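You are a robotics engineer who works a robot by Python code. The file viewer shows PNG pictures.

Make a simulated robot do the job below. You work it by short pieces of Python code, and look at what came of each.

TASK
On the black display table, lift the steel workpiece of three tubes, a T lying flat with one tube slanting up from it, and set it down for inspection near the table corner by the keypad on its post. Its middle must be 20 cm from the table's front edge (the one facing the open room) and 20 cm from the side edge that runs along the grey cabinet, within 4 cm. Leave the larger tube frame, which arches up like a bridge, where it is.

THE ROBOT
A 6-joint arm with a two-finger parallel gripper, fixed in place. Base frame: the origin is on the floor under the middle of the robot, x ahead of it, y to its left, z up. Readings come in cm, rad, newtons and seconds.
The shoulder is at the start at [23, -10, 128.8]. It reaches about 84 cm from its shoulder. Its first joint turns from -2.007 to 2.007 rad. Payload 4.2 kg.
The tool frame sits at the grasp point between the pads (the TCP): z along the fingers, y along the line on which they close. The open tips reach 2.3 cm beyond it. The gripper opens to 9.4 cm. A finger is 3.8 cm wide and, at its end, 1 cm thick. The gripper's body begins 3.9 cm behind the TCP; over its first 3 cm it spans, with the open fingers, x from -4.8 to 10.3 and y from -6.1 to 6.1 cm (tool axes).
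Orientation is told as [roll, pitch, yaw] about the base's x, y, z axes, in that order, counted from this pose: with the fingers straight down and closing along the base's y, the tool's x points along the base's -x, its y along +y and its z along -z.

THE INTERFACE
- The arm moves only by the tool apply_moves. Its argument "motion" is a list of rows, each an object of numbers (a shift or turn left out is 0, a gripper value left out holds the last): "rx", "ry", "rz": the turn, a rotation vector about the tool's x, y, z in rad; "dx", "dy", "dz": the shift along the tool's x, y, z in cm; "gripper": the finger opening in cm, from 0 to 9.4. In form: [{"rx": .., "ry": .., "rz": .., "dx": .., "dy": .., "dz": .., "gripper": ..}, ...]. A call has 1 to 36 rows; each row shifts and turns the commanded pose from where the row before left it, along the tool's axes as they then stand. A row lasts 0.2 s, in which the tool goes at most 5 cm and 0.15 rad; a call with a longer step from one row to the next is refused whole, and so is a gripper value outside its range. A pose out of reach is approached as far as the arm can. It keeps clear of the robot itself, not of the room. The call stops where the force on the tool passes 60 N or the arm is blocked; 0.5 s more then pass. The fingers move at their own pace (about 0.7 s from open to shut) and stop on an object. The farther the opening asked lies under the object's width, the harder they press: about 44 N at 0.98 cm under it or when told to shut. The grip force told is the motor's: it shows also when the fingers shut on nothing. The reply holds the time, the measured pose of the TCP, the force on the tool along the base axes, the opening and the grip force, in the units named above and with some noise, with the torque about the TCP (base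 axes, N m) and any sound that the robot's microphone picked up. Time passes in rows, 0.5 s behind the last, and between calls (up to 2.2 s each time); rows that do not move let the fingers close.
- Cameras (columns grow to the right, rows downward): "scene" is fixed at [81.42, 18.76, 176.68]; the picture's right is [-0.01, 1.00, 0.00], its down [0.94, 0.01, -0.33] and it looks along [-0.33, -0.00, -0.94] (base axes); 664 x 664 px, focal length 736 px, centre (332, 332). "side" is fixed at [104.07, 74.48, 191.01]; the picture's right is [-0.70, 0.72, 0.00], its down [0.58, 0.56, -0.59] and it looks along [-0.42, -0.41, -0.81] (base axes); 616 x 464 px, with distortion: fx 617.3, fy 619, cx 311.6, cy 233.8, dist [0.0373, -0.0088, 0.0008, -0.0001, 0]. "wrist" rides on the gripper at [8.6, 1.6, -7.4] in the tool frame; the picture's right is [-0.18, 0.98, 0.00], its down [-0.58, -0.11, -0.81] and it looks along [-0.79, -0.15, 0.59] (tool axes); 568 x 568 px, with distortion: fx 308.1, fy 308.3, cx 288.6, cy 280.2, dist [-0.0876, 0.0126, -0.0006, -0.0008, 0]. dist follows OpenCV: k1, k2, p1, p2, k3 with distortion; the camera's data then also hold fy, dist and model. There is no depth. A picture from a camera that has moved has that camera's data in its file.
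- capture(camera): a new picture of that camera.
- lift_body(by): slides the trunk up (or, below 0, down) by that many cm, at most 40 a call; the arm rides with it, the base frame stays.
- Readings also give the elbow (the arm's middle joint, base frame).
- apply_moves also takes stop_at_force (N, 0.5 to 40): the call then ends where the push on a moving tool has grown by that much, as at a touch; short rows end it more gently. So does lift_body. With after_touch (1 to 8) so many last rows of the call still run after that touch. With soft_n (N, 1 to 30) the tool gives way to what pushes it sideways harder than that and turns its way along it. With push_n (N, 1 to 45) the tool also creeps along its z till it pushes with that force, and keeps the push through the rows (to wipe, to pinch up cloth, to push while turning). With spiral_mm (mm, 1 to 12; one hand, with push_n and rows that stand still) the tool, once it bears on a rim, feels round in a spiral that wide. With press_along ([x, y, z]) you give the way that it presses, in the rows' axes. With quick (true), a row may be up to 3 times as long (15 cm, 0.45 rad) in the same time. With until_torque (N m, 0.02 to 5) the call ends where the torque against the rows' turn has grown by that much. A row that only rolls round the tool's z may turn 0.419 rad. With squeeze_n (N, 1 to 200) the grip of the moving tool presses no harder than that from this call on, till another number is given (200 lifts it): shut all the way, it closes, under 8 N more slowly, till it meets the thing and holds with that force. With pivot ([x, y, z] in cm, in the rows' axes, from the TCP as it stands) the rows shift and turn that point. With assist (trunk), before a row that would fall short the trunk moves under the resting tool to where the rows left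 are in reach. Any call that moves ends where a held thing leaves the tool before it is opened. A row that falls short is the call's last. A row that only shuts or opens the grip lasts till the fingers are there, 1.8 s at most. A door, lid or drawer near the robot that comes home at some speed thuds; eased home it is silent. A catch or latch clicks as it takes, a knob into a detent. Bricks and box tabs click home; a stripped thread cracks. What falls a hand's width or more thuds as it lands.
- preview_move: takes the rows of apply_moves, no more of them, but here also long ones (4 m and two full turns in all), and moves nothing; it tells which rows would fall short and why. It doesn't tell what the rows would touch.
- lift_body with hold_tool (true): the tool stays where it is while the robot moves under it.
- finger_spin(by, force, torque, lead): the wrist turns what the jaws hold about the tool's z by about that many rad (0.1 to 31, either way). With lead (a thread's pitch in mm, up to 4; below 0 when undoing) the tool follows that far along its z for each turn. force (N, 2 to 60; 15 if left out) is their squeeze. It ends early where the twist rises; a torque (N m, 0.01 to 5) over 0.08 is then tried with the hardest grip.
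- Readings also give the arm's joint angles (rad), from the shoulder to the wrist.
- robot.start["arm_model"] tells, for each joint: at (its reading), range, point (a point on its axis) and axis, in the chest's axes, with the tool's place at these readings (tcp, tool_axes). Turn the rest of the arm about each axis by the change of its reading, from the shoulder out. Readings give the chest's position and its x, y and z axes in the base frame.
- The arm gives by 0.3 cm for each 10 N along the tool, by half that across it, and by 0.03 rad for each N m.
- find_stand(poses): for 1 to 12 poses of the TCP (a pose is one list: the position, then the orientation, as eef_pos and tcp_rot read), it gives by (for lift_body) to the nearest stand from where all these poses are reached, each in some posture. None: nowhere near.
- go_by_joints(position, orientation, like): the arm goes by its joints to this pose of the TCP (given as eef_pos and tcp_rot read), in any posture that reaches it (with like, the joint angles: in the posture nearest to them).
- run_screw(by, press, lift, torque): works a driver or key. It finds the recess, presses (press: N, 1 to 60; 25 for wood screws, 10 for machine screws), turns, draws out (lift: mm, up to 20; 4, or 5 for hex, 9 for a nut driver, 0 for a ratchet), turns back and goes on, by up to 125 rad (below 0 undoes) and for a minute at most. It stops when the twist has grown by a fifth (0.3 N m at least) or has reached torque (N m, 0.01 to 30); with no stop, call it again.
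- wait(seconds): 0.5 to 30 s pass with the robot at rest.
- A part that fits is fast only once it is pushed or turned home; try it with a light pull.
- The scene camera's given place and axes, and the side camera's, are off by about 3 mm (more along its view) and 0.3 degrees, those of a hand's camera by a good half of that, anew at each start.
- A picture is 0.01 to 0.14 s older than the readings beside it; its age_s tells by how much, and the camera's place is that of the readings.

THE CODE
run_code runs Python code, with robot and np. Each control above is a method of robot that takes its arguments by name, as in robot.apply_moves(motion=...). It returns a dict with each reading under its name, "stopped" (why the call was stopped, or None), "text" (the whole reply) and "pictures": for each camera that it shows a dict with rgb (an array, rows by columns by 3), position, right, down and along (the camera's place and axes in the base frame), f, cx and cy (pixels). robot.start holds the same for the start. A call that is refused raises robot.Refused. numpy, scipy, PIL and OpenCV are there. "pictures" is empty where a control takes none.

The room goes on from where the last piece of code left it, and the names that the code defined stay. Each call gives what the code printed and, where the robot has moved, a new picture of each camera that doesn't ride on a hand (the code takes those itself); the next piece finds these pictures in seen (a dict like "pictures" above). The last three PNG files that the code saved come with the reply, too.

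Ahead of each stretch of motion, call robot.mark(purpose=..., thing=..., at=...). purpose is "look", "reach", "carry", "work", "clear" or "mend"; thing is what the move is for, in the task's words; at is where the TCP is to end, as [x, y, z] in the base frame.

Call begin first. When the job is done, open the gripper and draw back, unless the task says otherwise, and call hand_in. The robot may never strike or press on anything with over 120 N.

Request:
begin()

```text
The code runs in /workdir/runs/start0.
clock: 0.0
eef_pos: [27.93, 41.86, 106.15]
tcp_rot: [-0.001, 0.0, 0.0]
force: [-0.1, 0.2, -0.2]
ft_torque: [0.04, -0.05, 0.01]
gripper_width: 9.41
gripper_force: 0.1
joint angles: [-1.478, 0.942, 0.0, 1.55, 0.0, 0.648, 1.478]
elbow: [25.97, 20.42, 146.45]
trunk travel left (down, up): [-88.3, 10.7]
chest position: [22.96, 0.08, 128.75]
chest axes: [[1.0, 0.0, 0.0], [0.0, 1.0, 0.0], [0.0, 0.0, 1.0]]
at 0 s; pictures: scene, side
```

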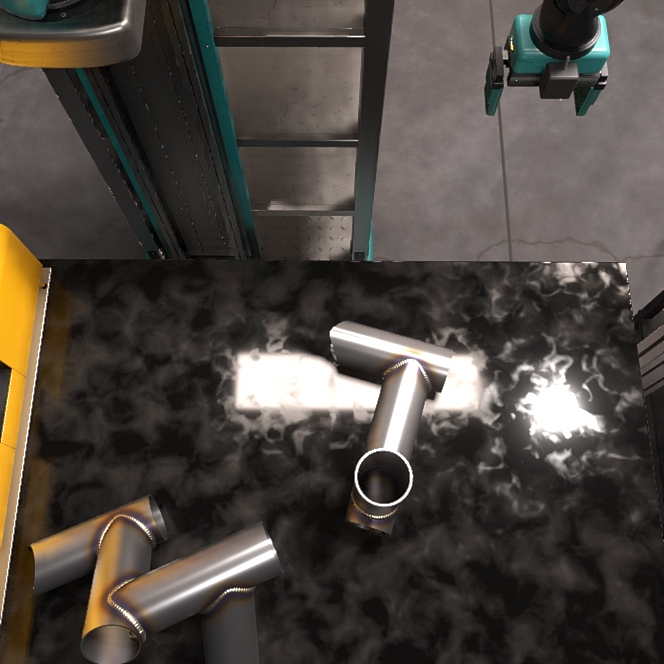

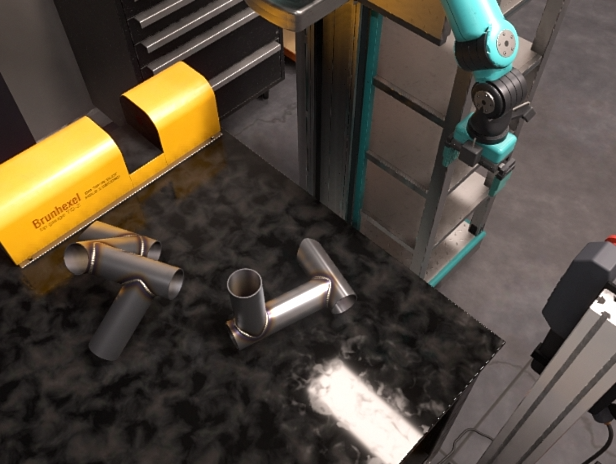

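```python
from PIL import Image
import cv2
print(robot.start.keys())
print(robot.start['text'])
print(robot.start['arm_model'])
P=robot.start['pictures']
for k,v in P.items():
    print(k,{a:b for a,b in v.items() if a!='rgb'})
w=robot.capture(camera='wrist')
W0=w['pictures']['wrist']
print({a:b for a,b in W0.items() if a!='rgb'})
Image.fromarray(P['scene']['rgb']).resize((1328,1328),Image.LANCZOS).save('scene0.png')
Image.fromarray(P['side']['rgb']).resize((1540,1160),Image.LANCZOS).save('side0.png')
Image.fromarray(W0['rgb']).resize((1136,1136),Image.LANCZOS).save('w0.png')
```

```text
dict_keys(['stopped', 'text', 'clock', 'eef_pos', 'tcp_rot', 'force', 'ft_torque', 'gripper_width', 'gripper_force', 'joint angles', 'elbow', 'trunk travel left (down, up)', 'chest position', 'chest axes', 'pictures', 'arm_model'])
clock: 0.0
eef_pos: [27.93, 41.86, 106.15]
tcp_rot: [-0.001, 0.0, 0.0]
force: [-0.1, 0.2, -0.2]
ft_torque: [0.04, -0.05, 0.01]
gripper_width: 9.41
gripper_force: 0.1
joint angles: [-1.478, 0.942, 0.0, 1.55, 0.0, 0.648, 1.478]
elbow: [25.97, 20.42, 146.45]
trunk travel left (down, up): [-88.3, 10.7]
chest position: [22.96, 0.08, 128.75]
chest axes: [[1.0, 0.0, 0.0], [0.0, 1.0, 0.0], [0.0, 0.0, 1.0]]
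{'at': [-1.47794, 0.943, 0.0, 1.55073, 0.0, 0.64769, 1.47794], 'range': [[-1.95477, 1.95477], [-0.31416, 2.70526], [0.0, 0.0], [0.03491, 2.56563], [-1.46608, 1.46608], [-2.00713, 2.00713], [-3.00197, 3.00197]], 'point': [[0.0, -10.0, -9.99], [0.0, -10.0, 0.01], [0.78, -1.55, 6.17], [2.82, 20.32, 17.6], [4.4, 37.29, 1.13], [4.83, 41.86, -4.93], [4.83, 41.86, -11.93]], 'axis': [[0.0, 0.0, -1.0], [-0.9957, 0.0928, 0.0], [0.0, 0.0, 0.0], [-0.9957, 0.0928, 0.0], [-0.0739, -0.7939, -0.6035], [-0.9957, 0.0927, 0.0], [0.0, 0.0002, -1.0]], 'slides': [False, False, False, False, False, False, False], 'tcp': [4.83, 41.86, -22.63], 'tool_axes': [[-1.0, 0.0001, 0.0], [0.0001, 1.0, 0.0002], [0.0, 0.0002, -1.0]]}
scene {'position': array([ 81.42,  18.76, 176.68]), 'right': array([-0.0123,  0.9999,  0.    ]), 'down': array([ 0.9445,  0.0116, -0.3284]), 'along': array([-0.3284, -0.004 , -0.9445]), 'f': 735.5, 'cx': 332.0, 'cy': 332.0, 'age_s': 0.043}
wrist {'position': array([ 19.2 ,  43.42, 113.66]), 'right': array([1.826e-01, 9.832e-01, 2.000e-04]), 'down': array([ 0.5818, -0.1082,  0.8061]), 'along': array([ 0.7926, -0.1471, -0.5918]), 'f': 308.1, 'cx': 288.6, 'cy': 280.2, 'fy': 308.3, 'dist': array([-0.0876,  0.0126, -0.0006, -0.0008,  0.    ]), 'model': 'radial', 'age_s': 0.046}
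side {'position': array([104.07,  74.48, 191.01]), 'right': array([-0.6985,  0.7156,  0.    ]), 'down': array([ 0.5773,  0.5635, -0.5909]), 'along': array([-0.4229, -0.4128, -0.8067]), 'f': 617.3, 'cx': 311.6, 'cy': 233.8, 'fy': 619.0, 'dist': array([ 0.0373, -0.0088,  0.0008, -0.0001,  0.    ]), 'model': 'radial', 'age_s': 0.03}
{'position': array([ 19.2 ,  43.42, 113.66]), 'right': array([1.826e-01, 9.832e-01, 2.000e-04]), 'down': array([ 0.5818, -0.1082,  0.8061]), 'along': array([ 0.7926, -0.1471, -0.5918]), 'f': 308.1, 'cx': 288.6, 'cy': 280.2, 'fy': 308.3, 'dist': array([-0.0876,  0.0126, -0.0006, -0.0008,  0.    ]), 'model': 'radial', 'age_s': 0.046}
at 0 s; pictures: scene0.png, side0.png, w0.png
```

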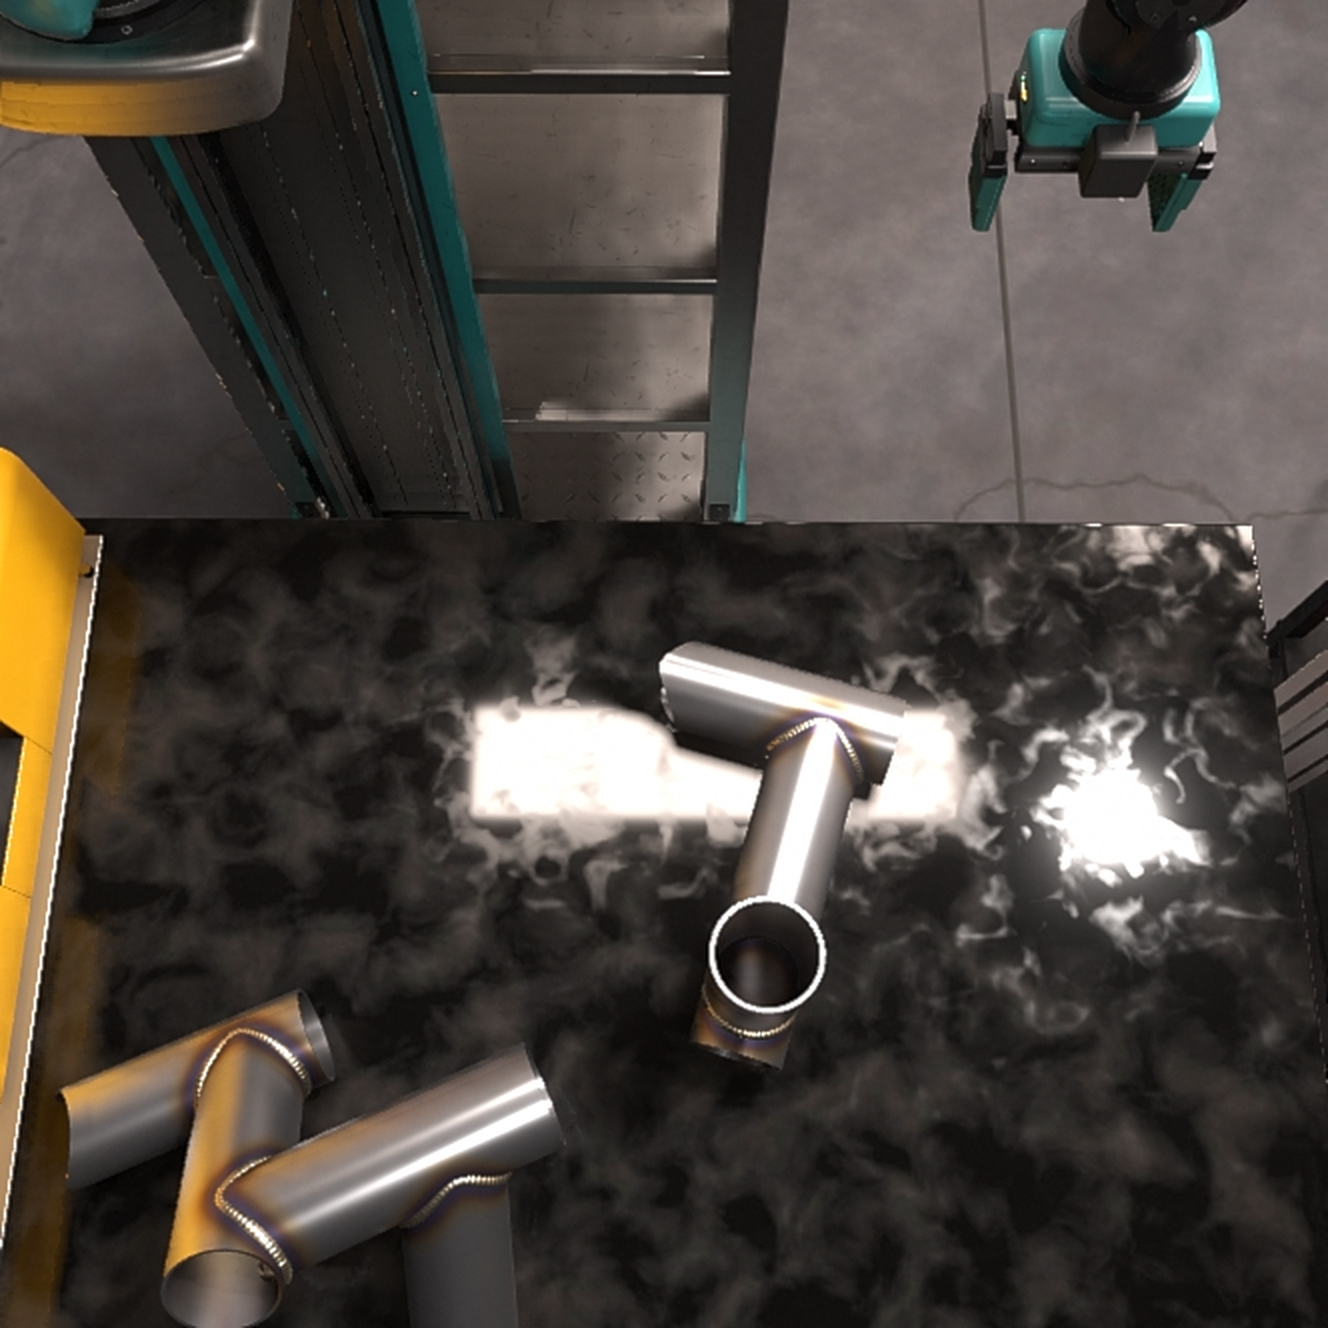

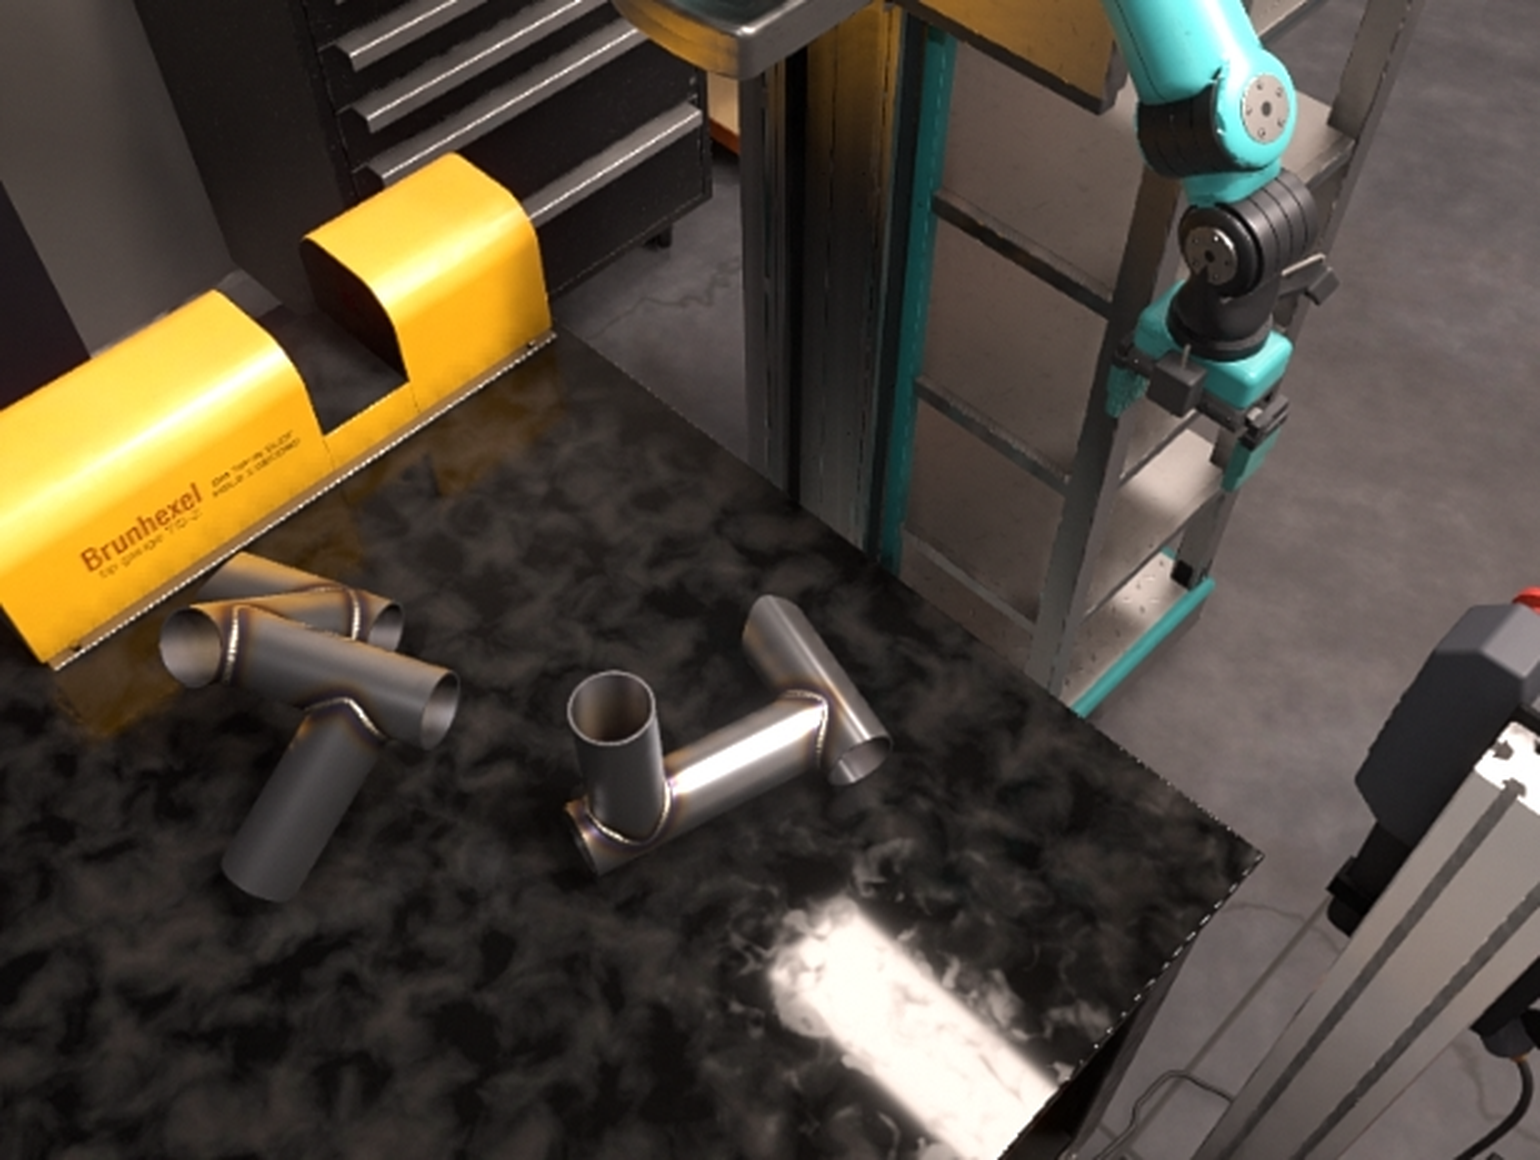

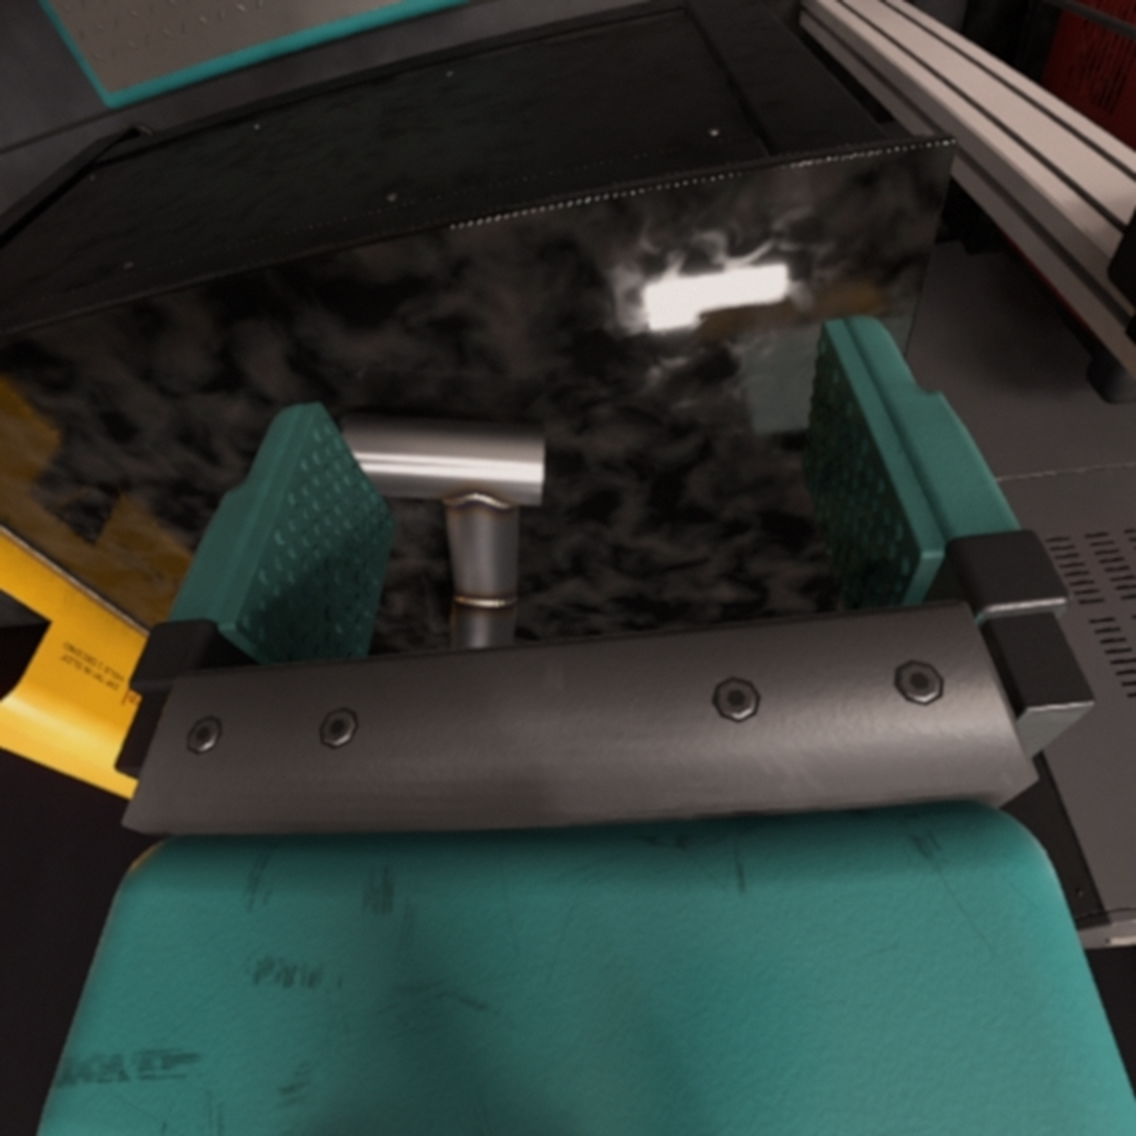

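```python
def K(c): return np.array([[c['f'],0,c['cx']],[0,c.get('fy',c['f']),c['cy']],[0,0,1.]])
def Rm(c): return np.array([c['right'],c['down'],c['along']])
def D(c): return np.array(c.get('dist',np.zeros(5)),float)
def ray(c,u,v):
    p=cv2.undistortPoints(np.array([[[u,v]]],float),K(c),D(c))[0,0]
    d=Rm(c).T@np.array([p[0],p[1],1]); return np.array(c['position'],float),d/np.linalg.norm(d)
def proj(c,X):
    X=np.atleast_2d(X).astype(float); Y=(X-c['position'])@Rm(c).T
    return cv2.projectPoints(Y,np.zeros(3),np.zeros(3),K(c),D(c))[0][:,0]
def tri(obs):
    A=np.zeros((3,3));b=np.zeros(3)
    for c,u,v in obs:
        o,d=ray(c,u,v);M=np.eye(3)-np.outer(d,d);A+=M;b+=M@o
    X=np.linalg.solve(A,b)
    return X.round(2),[ (proj(c,X)[0]-[u,v]).round(1) for c,u,v in obs]
def onz(c,u,v,z):
    o,d=ray(c,u,v);return o+d*(z-o[2])/d[2]
S,Sd=P['scene'],P['side']
print('corner',tri([(S,1251/2,526/2),(Sd,1264/2.5,855/2.5),(W0,955/2,143/2)]))
print('corner',tri([(S,1251/2,526/2),(Sd,1264/2.5,855/2.5)]))
print('gauge foot',tri([(S,102/2,536/2),(Sd,556/2.5,337/2.5)]))
print('top of slant',tri([(S,767/2,954/2),(Sd,611/2.5,708/2.5)]))
print('weld apex',tri([(S,824/2,719/2),(Sd,826/2.5,698/2.5),(W0,480/2,496/2)]))
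def crop(c,x0,y0,x1,y1,s,name,g=0.6):
    im=(255*(c['rgb'][y0:y1,x0:x1]/255.)**g).astype(np.uint8)
    Image.fromarray(im).resize(((x1-x0)*s,(y1-y0)*s),Image.BICUBIC).save(name)
crop(S,300,300,500,550,5,'a.png');crop(Sd,210,220,380,370,7,'b.png');crop(W0,150,180,310,340,6,'c.png')
```

```text
corner (array([34.94, 62.6 , 75.17]), [array([0.8, 2.4]), array([-0.6, -1.6]), array([ 1.8, -2. ])])
corner (array([34.36, 62.83, 74.24]), [array([-0.4,  1.4]), array([ 0.8, -0.7])])
gauge foot (array([ 36.47, -24.23,  74.99]), [array([-0.2,  0.6]), array([ 0.4, -0.3])])
top of slant (array([69.96, 24.25, 94.7 ]), [array([-0.5,  1.5]), array([ 0.8, -0.5])])
weld apex (array([52.33, 29.45, 81.67]), [array([1.8, 1. ]), array([-0. , -0.4]), array([-1.5, -0.4])])
at 0 s; pictures: a.png, b.png, c.png
```

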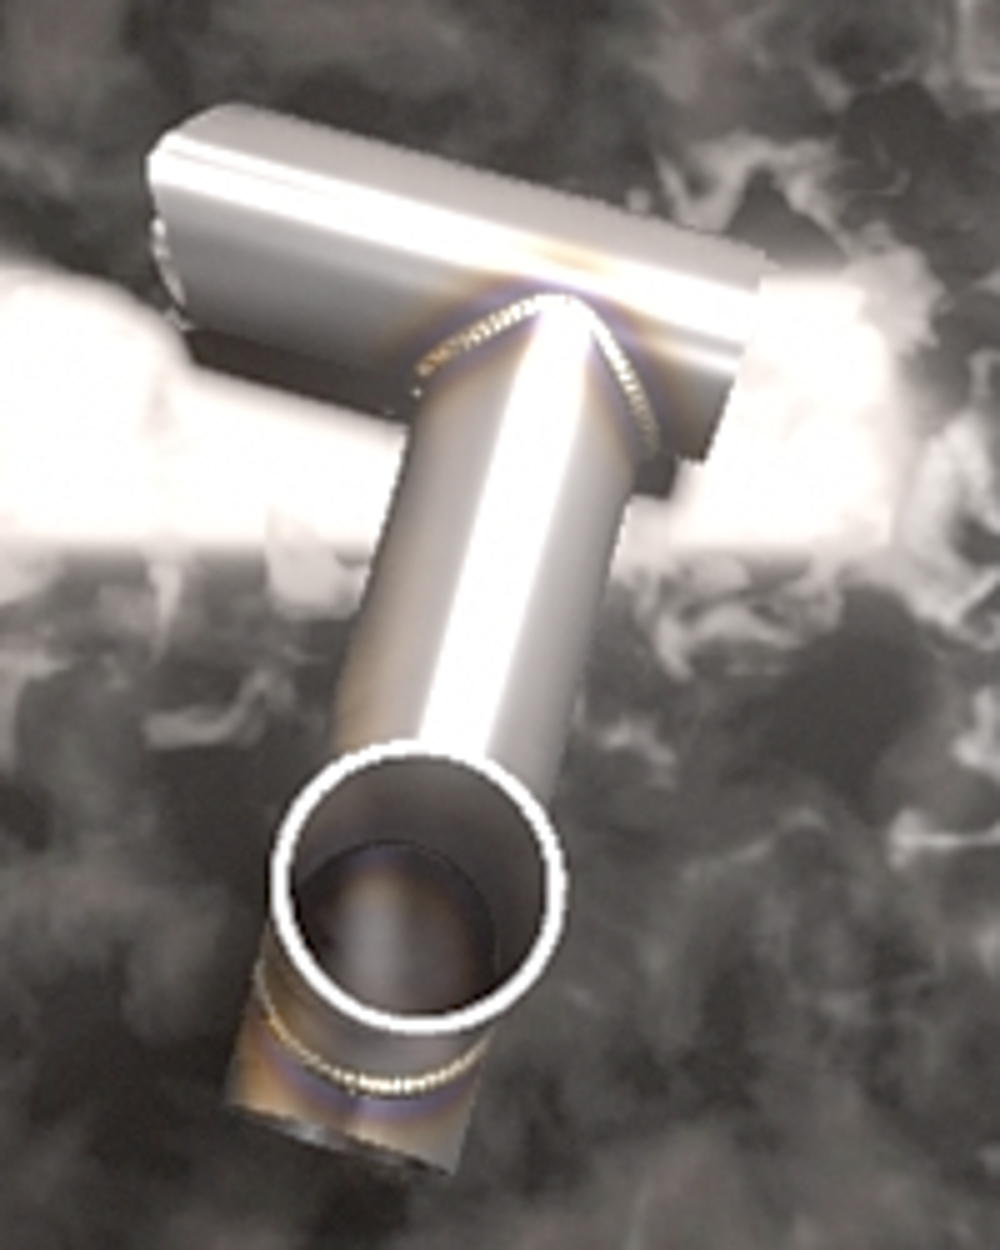

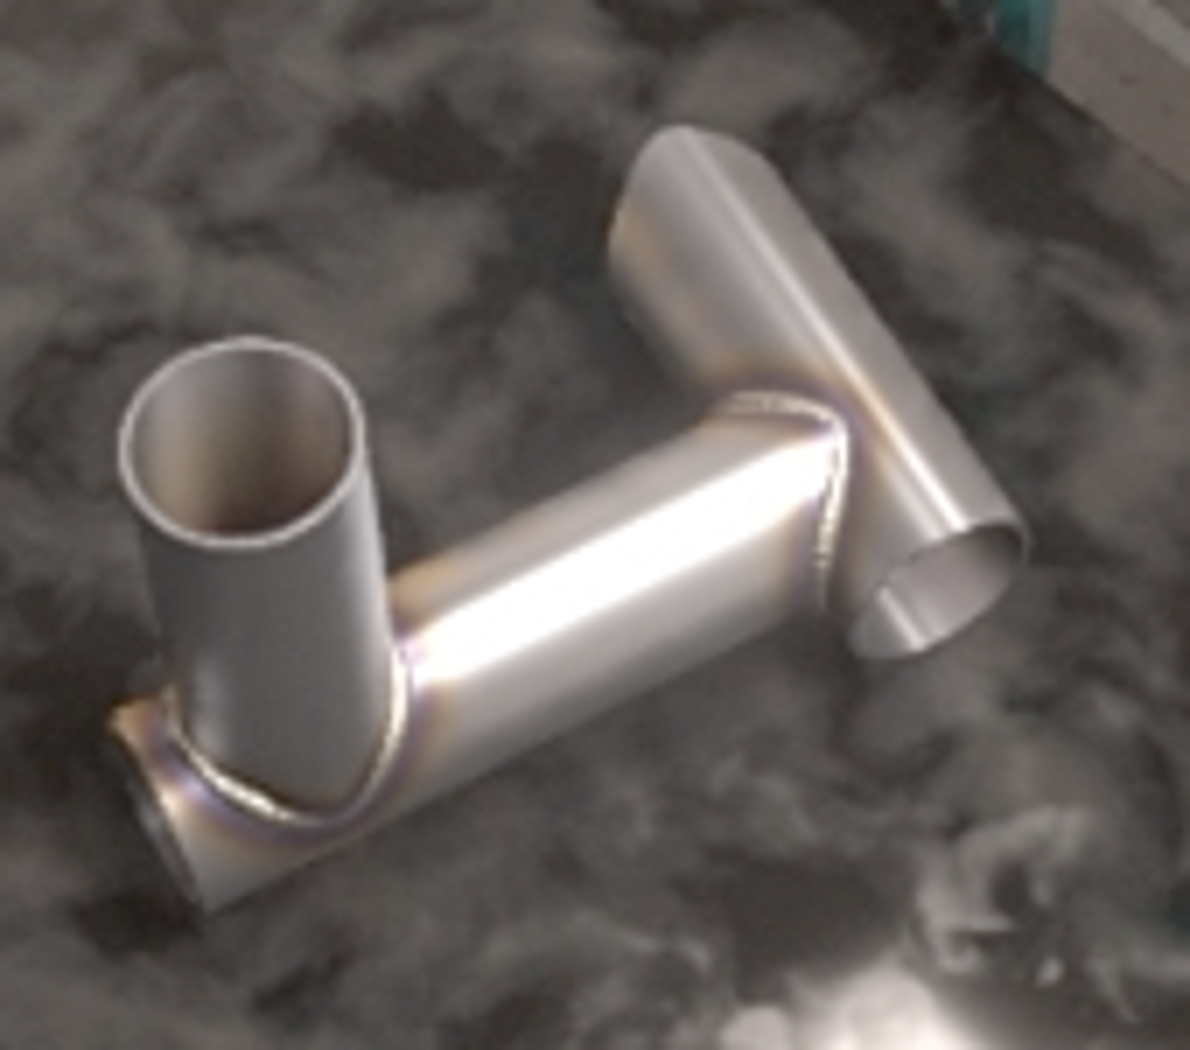

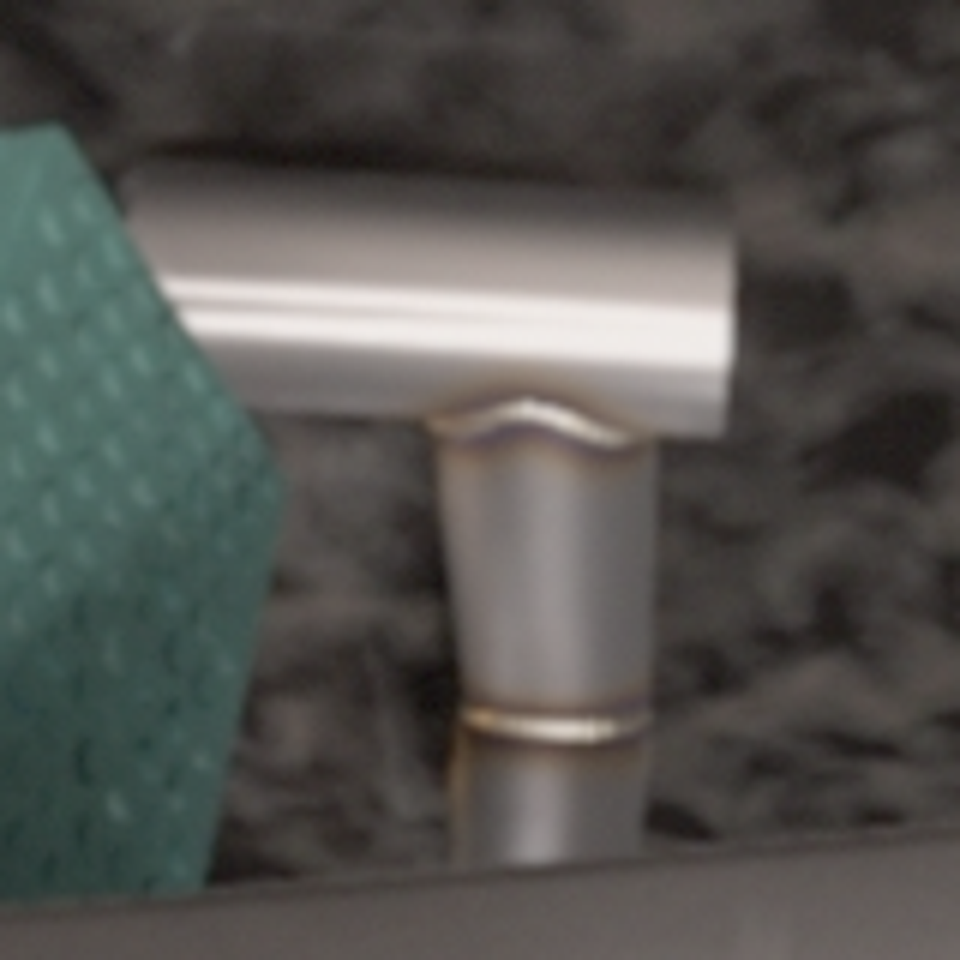

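```python
from scipy.optimize import least_squares
a=lambda x,y:(S,300+x/5,300+y/5)
b=lambda x,y:(Sd,210+x/7,220+y/7)
c_=lambda x,y:(W0,150+x/6,180+y/6)
sil={0:[a(260,107),a(500,175),a(690,228),a(220,335),a(380,377),b(790,190),b(900,345),b(1000,490),b(630,292),b(675,365),c_(270,410),c_(400,418),c_(700,437)],
     1:[a(402,450),a(375,550),a(340,680),a(625,505),a(595,630),a(565,750),b(420,563),b(560,495),b(680,437),b(420,806),b(600,712),b(760,630),c_(440,480),c_(460,690),c_(657,480),c_(650,680)],
     2:[b(140,540),b(165,670),b(375,480),b(388,600),c_(452,840),c_(645,830)]}
rim={(0,1):[b(1025,545),b(990,520),b(920,550),b(870,600),b(852,640),b(880,660),b(950,640),b(1005,595),a(762,270),a(745,360),a(705,460),c_(737,260),c_(730,400)],
     (0,0):[a(220,105),a(165,135),a(147,175),a(152,250),a(178,320),b(680,126),b(640,160),b(610,235),b(740,143)],
     (1,1):[a(228,1102),a(340,1132),a(455,1172),b(112,720),b(165,810),b(205,905)],
     (2,1):[a(272,885),a(567,885),a(420,738),a(420,1033),a(315,782),a(525,988),b(118,455),b(245,335),b(368,435),b(235,550)]}
def model(p):
    x,y,z,yaw,r,l0,l1,L,s,tx,ty,tz,dy=p
    J=np.array([x,y,z]);u=np.array([np.cos(yaw),np.sin(yaw),0]);v=np.array([-np.sin(yaw+dy),np.cos(yaw+dy),0])
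    return [(J-l0*v,J+l1*v),(J,J+L*u),(J+s*u,np.array([tx,ty,tz]))],r
def circ(C,ax,r,n=360):
    ax=ax/np.linalg.norm(ax);e=np.cross(ax,[.3,.2,.9]);e/=np.linalg.norm(e);f=np.cross(ax,e);t=np.linspace(0,2*np.pi,n)
    return C+r*(np.outer(np.cos(t),e)+np.outer(np.sin(t),f))
def res(q):
    p=q[:13];off={id(S):q[13:15],id(Sd):q[15:17],id(W0):q[17:19]}
    T,r=model(p);R=[]
    for i,l in sil.items():
        A,B=T[i]
        for c,u,v in l:
            o,d=ray(c,u+off[id(c)][0],v+off[id(c)][1]);n=np.cross(d,B-A);n/=np.linalg.norm(n);R.append(abs((A-o)@n)-r)
    for (i,e),l in rim.items():
        C=circ(T[i][e],T[i][1]-T[i][0],r,2000)
        for c,u,v in l:
            o,d=ray(c,u+off[id(c)][0],v+off[id(c)][1]);R.append(np.linalg.norm(np.cross(C-o,d),axis=1).min())
    return np.r_[R,q[13:17]*0.025,q[17:]*0.06]
q0=np.r_[52,29.5,78.3,-0.25,3.25,12,6,27,22,70,24.3,94.7,0,np.zeros(6)]
f=least_squares(res,q0,diff_step=None);print(f.x.round(3),np.std(f.fun))
T,r=model(f.x[:13]);print(T)
Ls=[np.linalg.norm(B-A) for A,B in T];print(Ls)
for z in (74.5,75,75.5):
    print(z,'front',[onz(S,u/2,v/2,z).round(1) for u,v in[(110,519),(700,521),(1251,526)]],[onz(Sd,u/2.5,v/2.5,z).round(1) for u,v in[(570,332),(1080,716),(1264,855)]],[onz(W0,u/2,v/2,z).round(1) for u,v in[(452,227),(955,143)]])
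    print('  side',[onz(S,u/2,v/2,z).round(1) for u,v in[(1264,620),(1325,1070)]],[onz(Sd,u/2.5,v/2.5,z).round(1) for u,v in[(1057,1090),(1000,1158)]],[onz(W0,u/2,v/2,z).round(1) for u,v in[(908,350)]])
```

```text
[ 5.1570e+01  2.9461e+01  7.8765e+01 -2.7700e-01  3.1540e+00  1.1170e+01
  5.0270e+00  2.3405e+01  1.9124e+01  6.9872e+01  2.4229e+01  9.5406e+01
 -1.0000e-02 -6.3800e-01 -6.6200e-01  5.6000e-02 -2.2780e+00 -1.1120e+00
 -4.0100e-01] 0.18127692363643294
[(array([48.41276524, 18.74723986, 78.76450673]), array([52.9912117 , 34.28306311, 78.76450673])), (array([51.5702277 , 29.46130612, 78.76450673]), array([74.08380748, 23.06424486, 78.76450673])), (array([69.96573612, 24.23436329, 78.76450673]), array([69.87211534, 24.22878676, 95.40587595]))]
[np.float64(16.19641860891119), np.float64(23.404778727744993), np.float64(16.64163350280797)]
74.5 front [array([ 34.7, -24. ,  74.5]), array([34.3, 20.9, 74.5]), array([34.2, 62.8, 74.5])] [array([ 34.8, -24.2,  74.5]), array([34.7, 43.8, 74.5]), array([34.8, 62.8, 74.5])] [array([35.4, 32.4, 74.5]), array([35.4, 62.8, 74.5])]
  side [array([41.9, 62.9, 74.5]), array([74.2, 63. , 74.5])] [array([62. , 62.6, 74.5]), array([68.8, 62.7, 74.5])] [array([49.9, 63. , 74.5])]
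75 front [array([ 34.9, -23.8,  75. ]), array([34.6, 20.9, 75. ]), array([34.5, 62.6, 75. ])] [array([ 35.1, -23.7,  75. ]), array([35. , 43.9, 75. ]), array([35.1, 62.9, 75. ])] [array([35.2, 32.6, 75. ]), array([35.2, 62.5, 75. ])]
  side [array([42.1, 62.7, 75. ]), array([74.2, 62.8, 75. ])] [array([62.2, 62.7, 75. ]), array([69. , 62.8, 75. ])] [array([49.6, 62.8, 75. ])]
75.5 front [array([ 35.2, -23.6,  75.5]), array([34.8, 20.9, 75.5]), array([34.7, 62.4, 75.5])] [array([ 35.4, -23.3,  75.5]), array([35.3, 44.1, 75.5]), array([35.4, 62.9, 75.5])] [array([35. , 32.7, 75.5]), array([35. , 62.3, 75.5])]
  side [array([42.3, 62.4, 75.5]), array([74.3, 62.6, 75.5])] [array([62.4, 62.7, 75.5]), array([69.1, 62.8, 75.5])] [array([49.2, 62.5, 75.5])]
at 0 s; pictures: none, as the robot has not moved
```

```python
np.set_printoptions(suppress=True,precision=2)
print(f.fun.round(2))
def model2(p):
    A,B,E,Tp=p[0:3],p[3:6],p[6:9],p[9:12];s0,s1,r=p[12:15]
    J=A+s0*(B-A);return [(A,B),(J,E),(J+s1*(E-J),Tp)],r
def res2(q):
    off={id(S):q[15:17],id(Sd):q[17:19],id(W0):q[19:21]}
    T,r=model2(q);R=[]
    for i,l in sil.items():
        A,B=T[i]
        for c,u,v in l:
            o,d=ray(c,u+off[id(c)][0],v+off[id(c)][1]);n=np.cross(d,B-A);n/=np.linalg.norm(n);R.append(abs((A-o)@n)-r)
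    for (i,e),l in rim.items():
        C=circ(T[i][e],T[i][1]-T[i][0],r,200)
        for c,u,v in l:
            pp=proj(c,C).astype(np.float64);pt=np.array([u,v])+off[id(c)]
            a_,b_=pp[:-1],pp[1:];e_=b_-a_;t=np.clip(((pt-a_)*e_).sum(1)/(e_**2).sum(1),0,1);dd=np.linalg.norm(a_+t[:,None]*e_-pt,axis=1);k=dd.argmin()
            w_=pt-a_[k];sg=np.sign(e_[k,0]*w_[1]-e_[k,1]*w_[0])
            R.append(sg*dd[k]*np.linalg.norm(T[i][e]-c['position'])/c['f'])
    return np.r_[R,q[15:19]*0.025,q[19:]*0.06]
q0=np.r_[T[0][0],T[0][1],T[1][1],T[2][1],0.69,0.8,3.2,np.zeros(6)]
f2=least_squares(res2,q0,loss='soft_l1',f_scale=0.08);print(f2.x,np.std(f2.fun));print(f2.fun)
T,r=model2(f2.x);print(T,r,[np.linalg.norm(B-A) for A,B in T])
def over(c,T,r,x0,y0,x1,y1,s,name,off=(0,0)):
    im=(255*(c['rgb'][y0:y1,x0:x1]/255.)**.6).astype(np.uint8)
    im=np.array(Image.fromarray(im).resize(((x1-x0)*s,(y1-y0)*s),Image.BICUBIC))
    for A,B in T:
        for t in (0,.5,1):
            pp=(proj(c,circ(A+t*(B-A),B-A,r,60))-off-[x0,y0])*s
            cv2.polylines(im,[pp.astype(np.int32)],True,(0,255,0),1)
    Image.fromarray(im).save(name)
over(S,T,r,300,300,500,550,5,'a.png',f2.x[15:17]);over(Sd,T,r,210,220,380,370,7,'b.png',f2.x[17:19]);over(W0,T,r,150,180,310,340,6,'c.png',f2.x[19:21])
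```

```text
[-0.04 -0.01  0.04  0.18  0.04 -0.07 -0.02 -0.05 -0.27 -0.19 -0.   -0.01
 -0.03  0.03 -0.01 -0.06 -0.09 -0.02  0.02 -0.03 -0.04 -0.05  0.05 -0.01
 -0.04 -0.04  0.16  0.   -0.08  0.02  0.03  0.04  0.03 -0.14  0.06  0.25
  0.04  0.06  0.05  0.01  0.    0.08  0.02  0.08  0.01  0.    0.01  0.05
  0.31  0.55  0.68  0.01  0.95  0.46  0.15  0.56  0.35  0.1   0.04  0.16
  0.01  0.21  0.1   0.07  0.08  0.13  0.02  0.07  0.03  0.16  0.05  0.01
  0.16 -0.02 -0.02  0.   -0.06 -0.07 -0.02]
[48.55 18.85 78.53 53.14 34.47 78.72 74.15 23.27 78.57 69.96 24.36 95.31
  0.69  0.82  3.16  0.47  0.61  0.24 -1.18 -0.09 -0.49] 0.19234188356151802
[-0.01 -0.01  0.02  0.15  0.03 -0.02  0.01 -0.05 -0.33 -0.24  0.04  0.
 -0.08  0.01 -0.02 -0.07 -0.08 -0.01  0.02 -0.01 -0.04 -0.07  0.01 -0.03
 -0.03 -0.01  0.19 -0.01 -0.09  0.01  0.03  0.04  0.03 -0.14  0.07 -0.25
  0.01  0.02 -0.07 -0.02 -0.02  0.05  0.    0.04  0.01 -0.06 -0.01 -0.02
  0.36  0.49  0.63 -0.05  0.96  0.43  0.11 -0.63 -0.33  0.04 -0.03  0.07
  0.04 -0.26 -0.12  0.08  0.07  0.09  0.01  0.05 -0.02  0.16  0.03  0.01
  0.18  0.01  0.02  0.01 -0.03 -0.01 -0.03]
[(array([48.55, 18.85, 78.53]), array([53.14, 34.47, 78.72])), (array([51.71, 29.59, 78.66]), array([74.15, 23.27, 78.57])), (array([70.09, 24.41, 78.59]), array([69.96, 24.36, 95.31]))] 3.1587645384646357 [np.float64(16.28708476561563), np.float64(23.318834051402295), np.float64(16.721749785947694)]
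at 0 s; pictures: a.png, b.png, c.png
```

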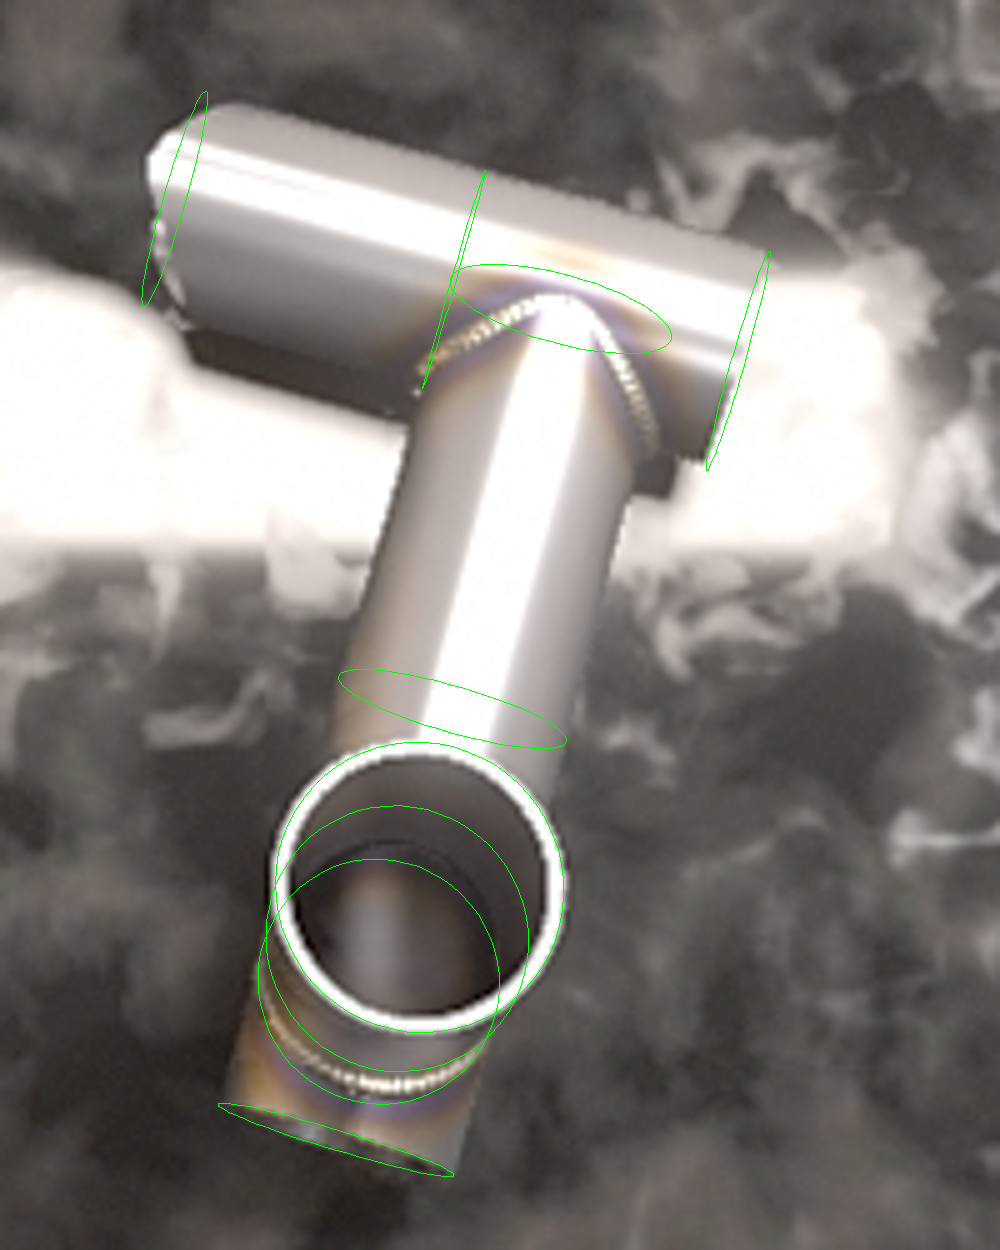

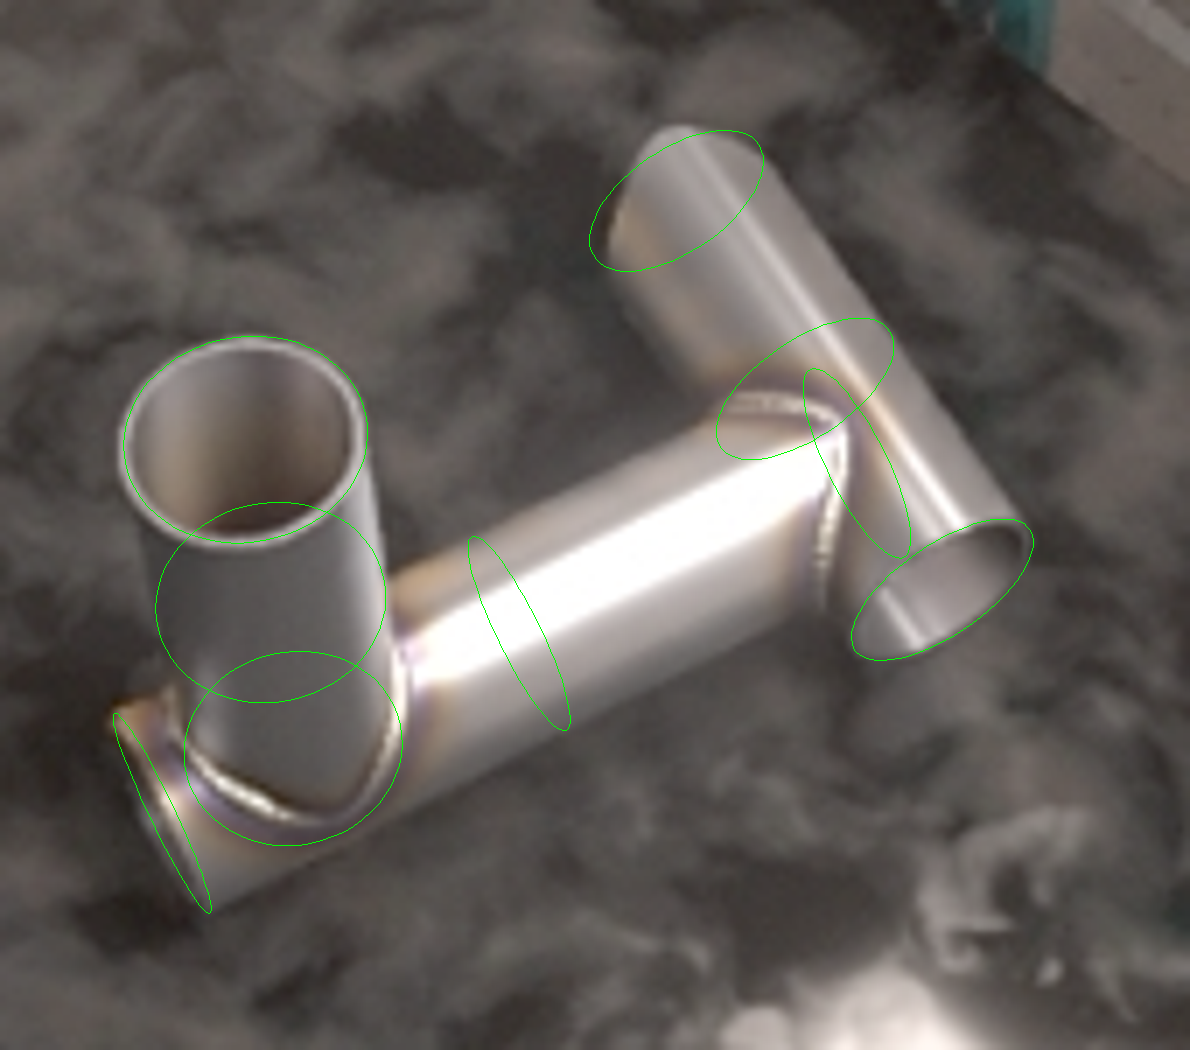

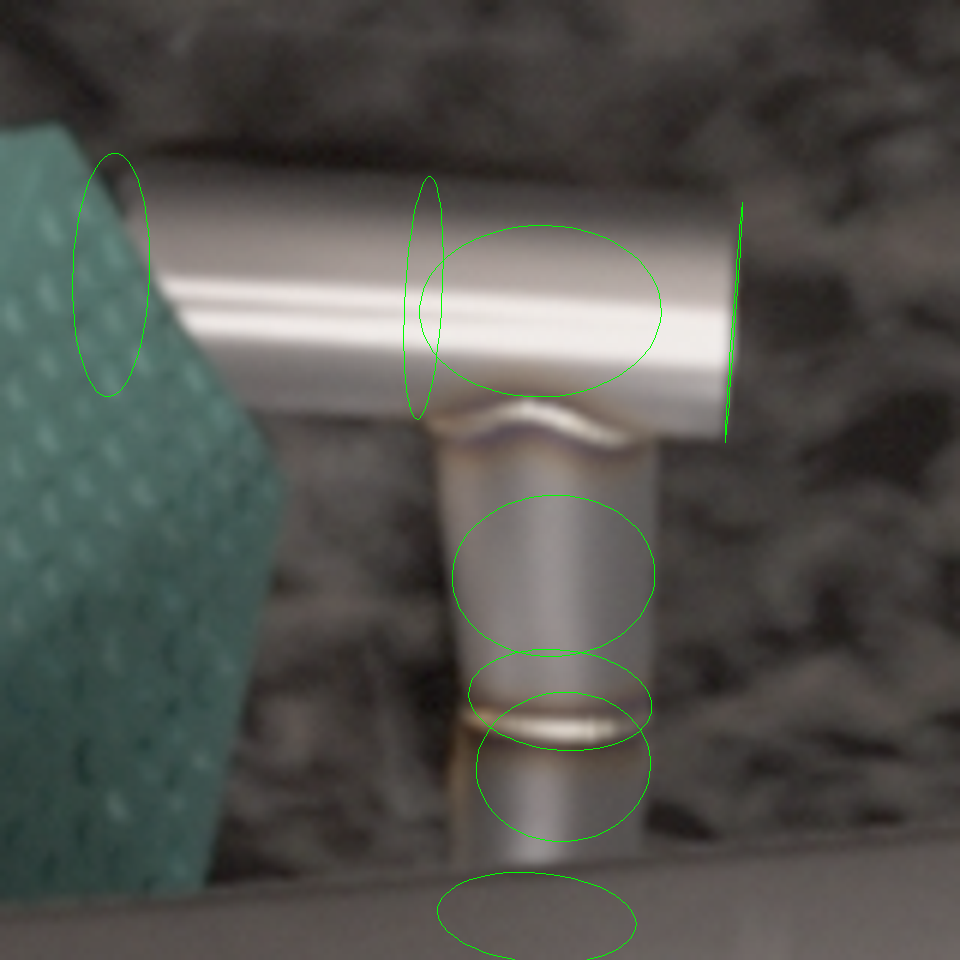

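```python
from scipy.spatial.transform import Rotation as Rot
R0=np.diag([-1.,1,-1])
def Rtool(rpy): return Rot.from_euler('xyz',rpy).as_matrix()@R0
def boxes(c,pos,R,x0,y0,x1,y1,s,name,BB):
    im=(255*(c['rgb'][y0:y1,x0:x1]/255.)**.7).astype(np.uint8)
    im=np.array(Image.fromarray(im).resize(((x1-x0)*s,(y1-y0)*s),Image.BICUBIC))
    for (xa,xb,ya,yb,z),col in BB:
        pts=np.array([[xa,ya,z],[xb,ya,z],[xb,yb,z],[xa,yb,z]])@R.T+pos
        cv2.polylines(im,[((proj(c,pts)-[x0,y0])*s).astype(np.int32)],True,col,1)
    Image.fromarray(im).save(name)
p0=np.array(robot.start['eef_pos'])
BB=[((-4.8,10.3,-6.1,6.1,-3.9),(255,0,0)),((-4.8,10.3,-6.1,6.1,-6.9),(255,255,0)),((-1.9,1.9,-4.7,4.7,2.3),(0,255,0))]
boxes(S,p0,R0,460,0,640,140,6,'a.png',BB);boxes(Sd,p0,R0,420,0,570,220,6,'b.png',BB)
for nm,o in {'block top front L':[(S,1097/2,152/2),(Sd,1152/2.5,368/2.5)],'block top front R':[(S,1157/2,154/2),(Sd,1188/2.5,388/2.5)],'block bot R':[(S,1138/2,197/2),(Sd,1181/2.5,416/2.5)],'platform':[(S,262/2,70/2),(Sd,742/2.5,38/2.5)],'platform low':[(S,262/2,120/2),(Sd,745/2.5,78/2.5)]}.items():
    X,e=tri(o);print(nm,X,R0.T@(X-p0),e)
J=np.array([51.65,29.55,78.5]);yaw=-0.276;u=np.array([np.cos(yaw),np.sin(yaw),0]);v=np.array([-u[1],u[0],0])
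G=J+10*u+[0,0,0.6];sh=np.array([-5.9,17.5,0])
for pit in (0,-0.1):
    print(pit,Rtool([0,pit,yaw])[:,2])
    o=[0,pit,yaw]
    print(robot.find_stand(poses=[list(G)+o,list(G+sh)+o,list(G+sh+[0,0,6])+o,list(G+sh+[0,0,-1.5])+o])['text'])
```

```text
block top front L [ 31.77  40.35 113.66] [-3.84 -1.51 -7.51] [array([-0.9,  4. ]), array([ 1.6, -1.9])]
block top front R [ 31.95  43.36 113.92] [-4.02  1.5  -7.77] [array([-0.8,  3.1]), array([ 1.3, -1.5])]
block bot R [ 31.97  43.37 110.86] [-4.04  1.51 -4.71] [array([-0.1,  0.6]), array([ 0.2, -0.3])]
platform [ 30.6   -1.43 118.56] [ -2.67 -43.29 -12.41] [array([ 0.2, -2.1]), array([-0.6,  0.7])]
platform low [ 29.05  -2.94 113.27] [ -1.12 -44.8   -7.12] [array([ 0.4, -3.3]), array([-1.1,  1.2])]
0 [ 0.  0. -1.]
by: None
-0.1 [ 0.1  -0.03 -1.  ]
by: -30.0
at 0 s; pictures: scene, side, a.png, b.png
```

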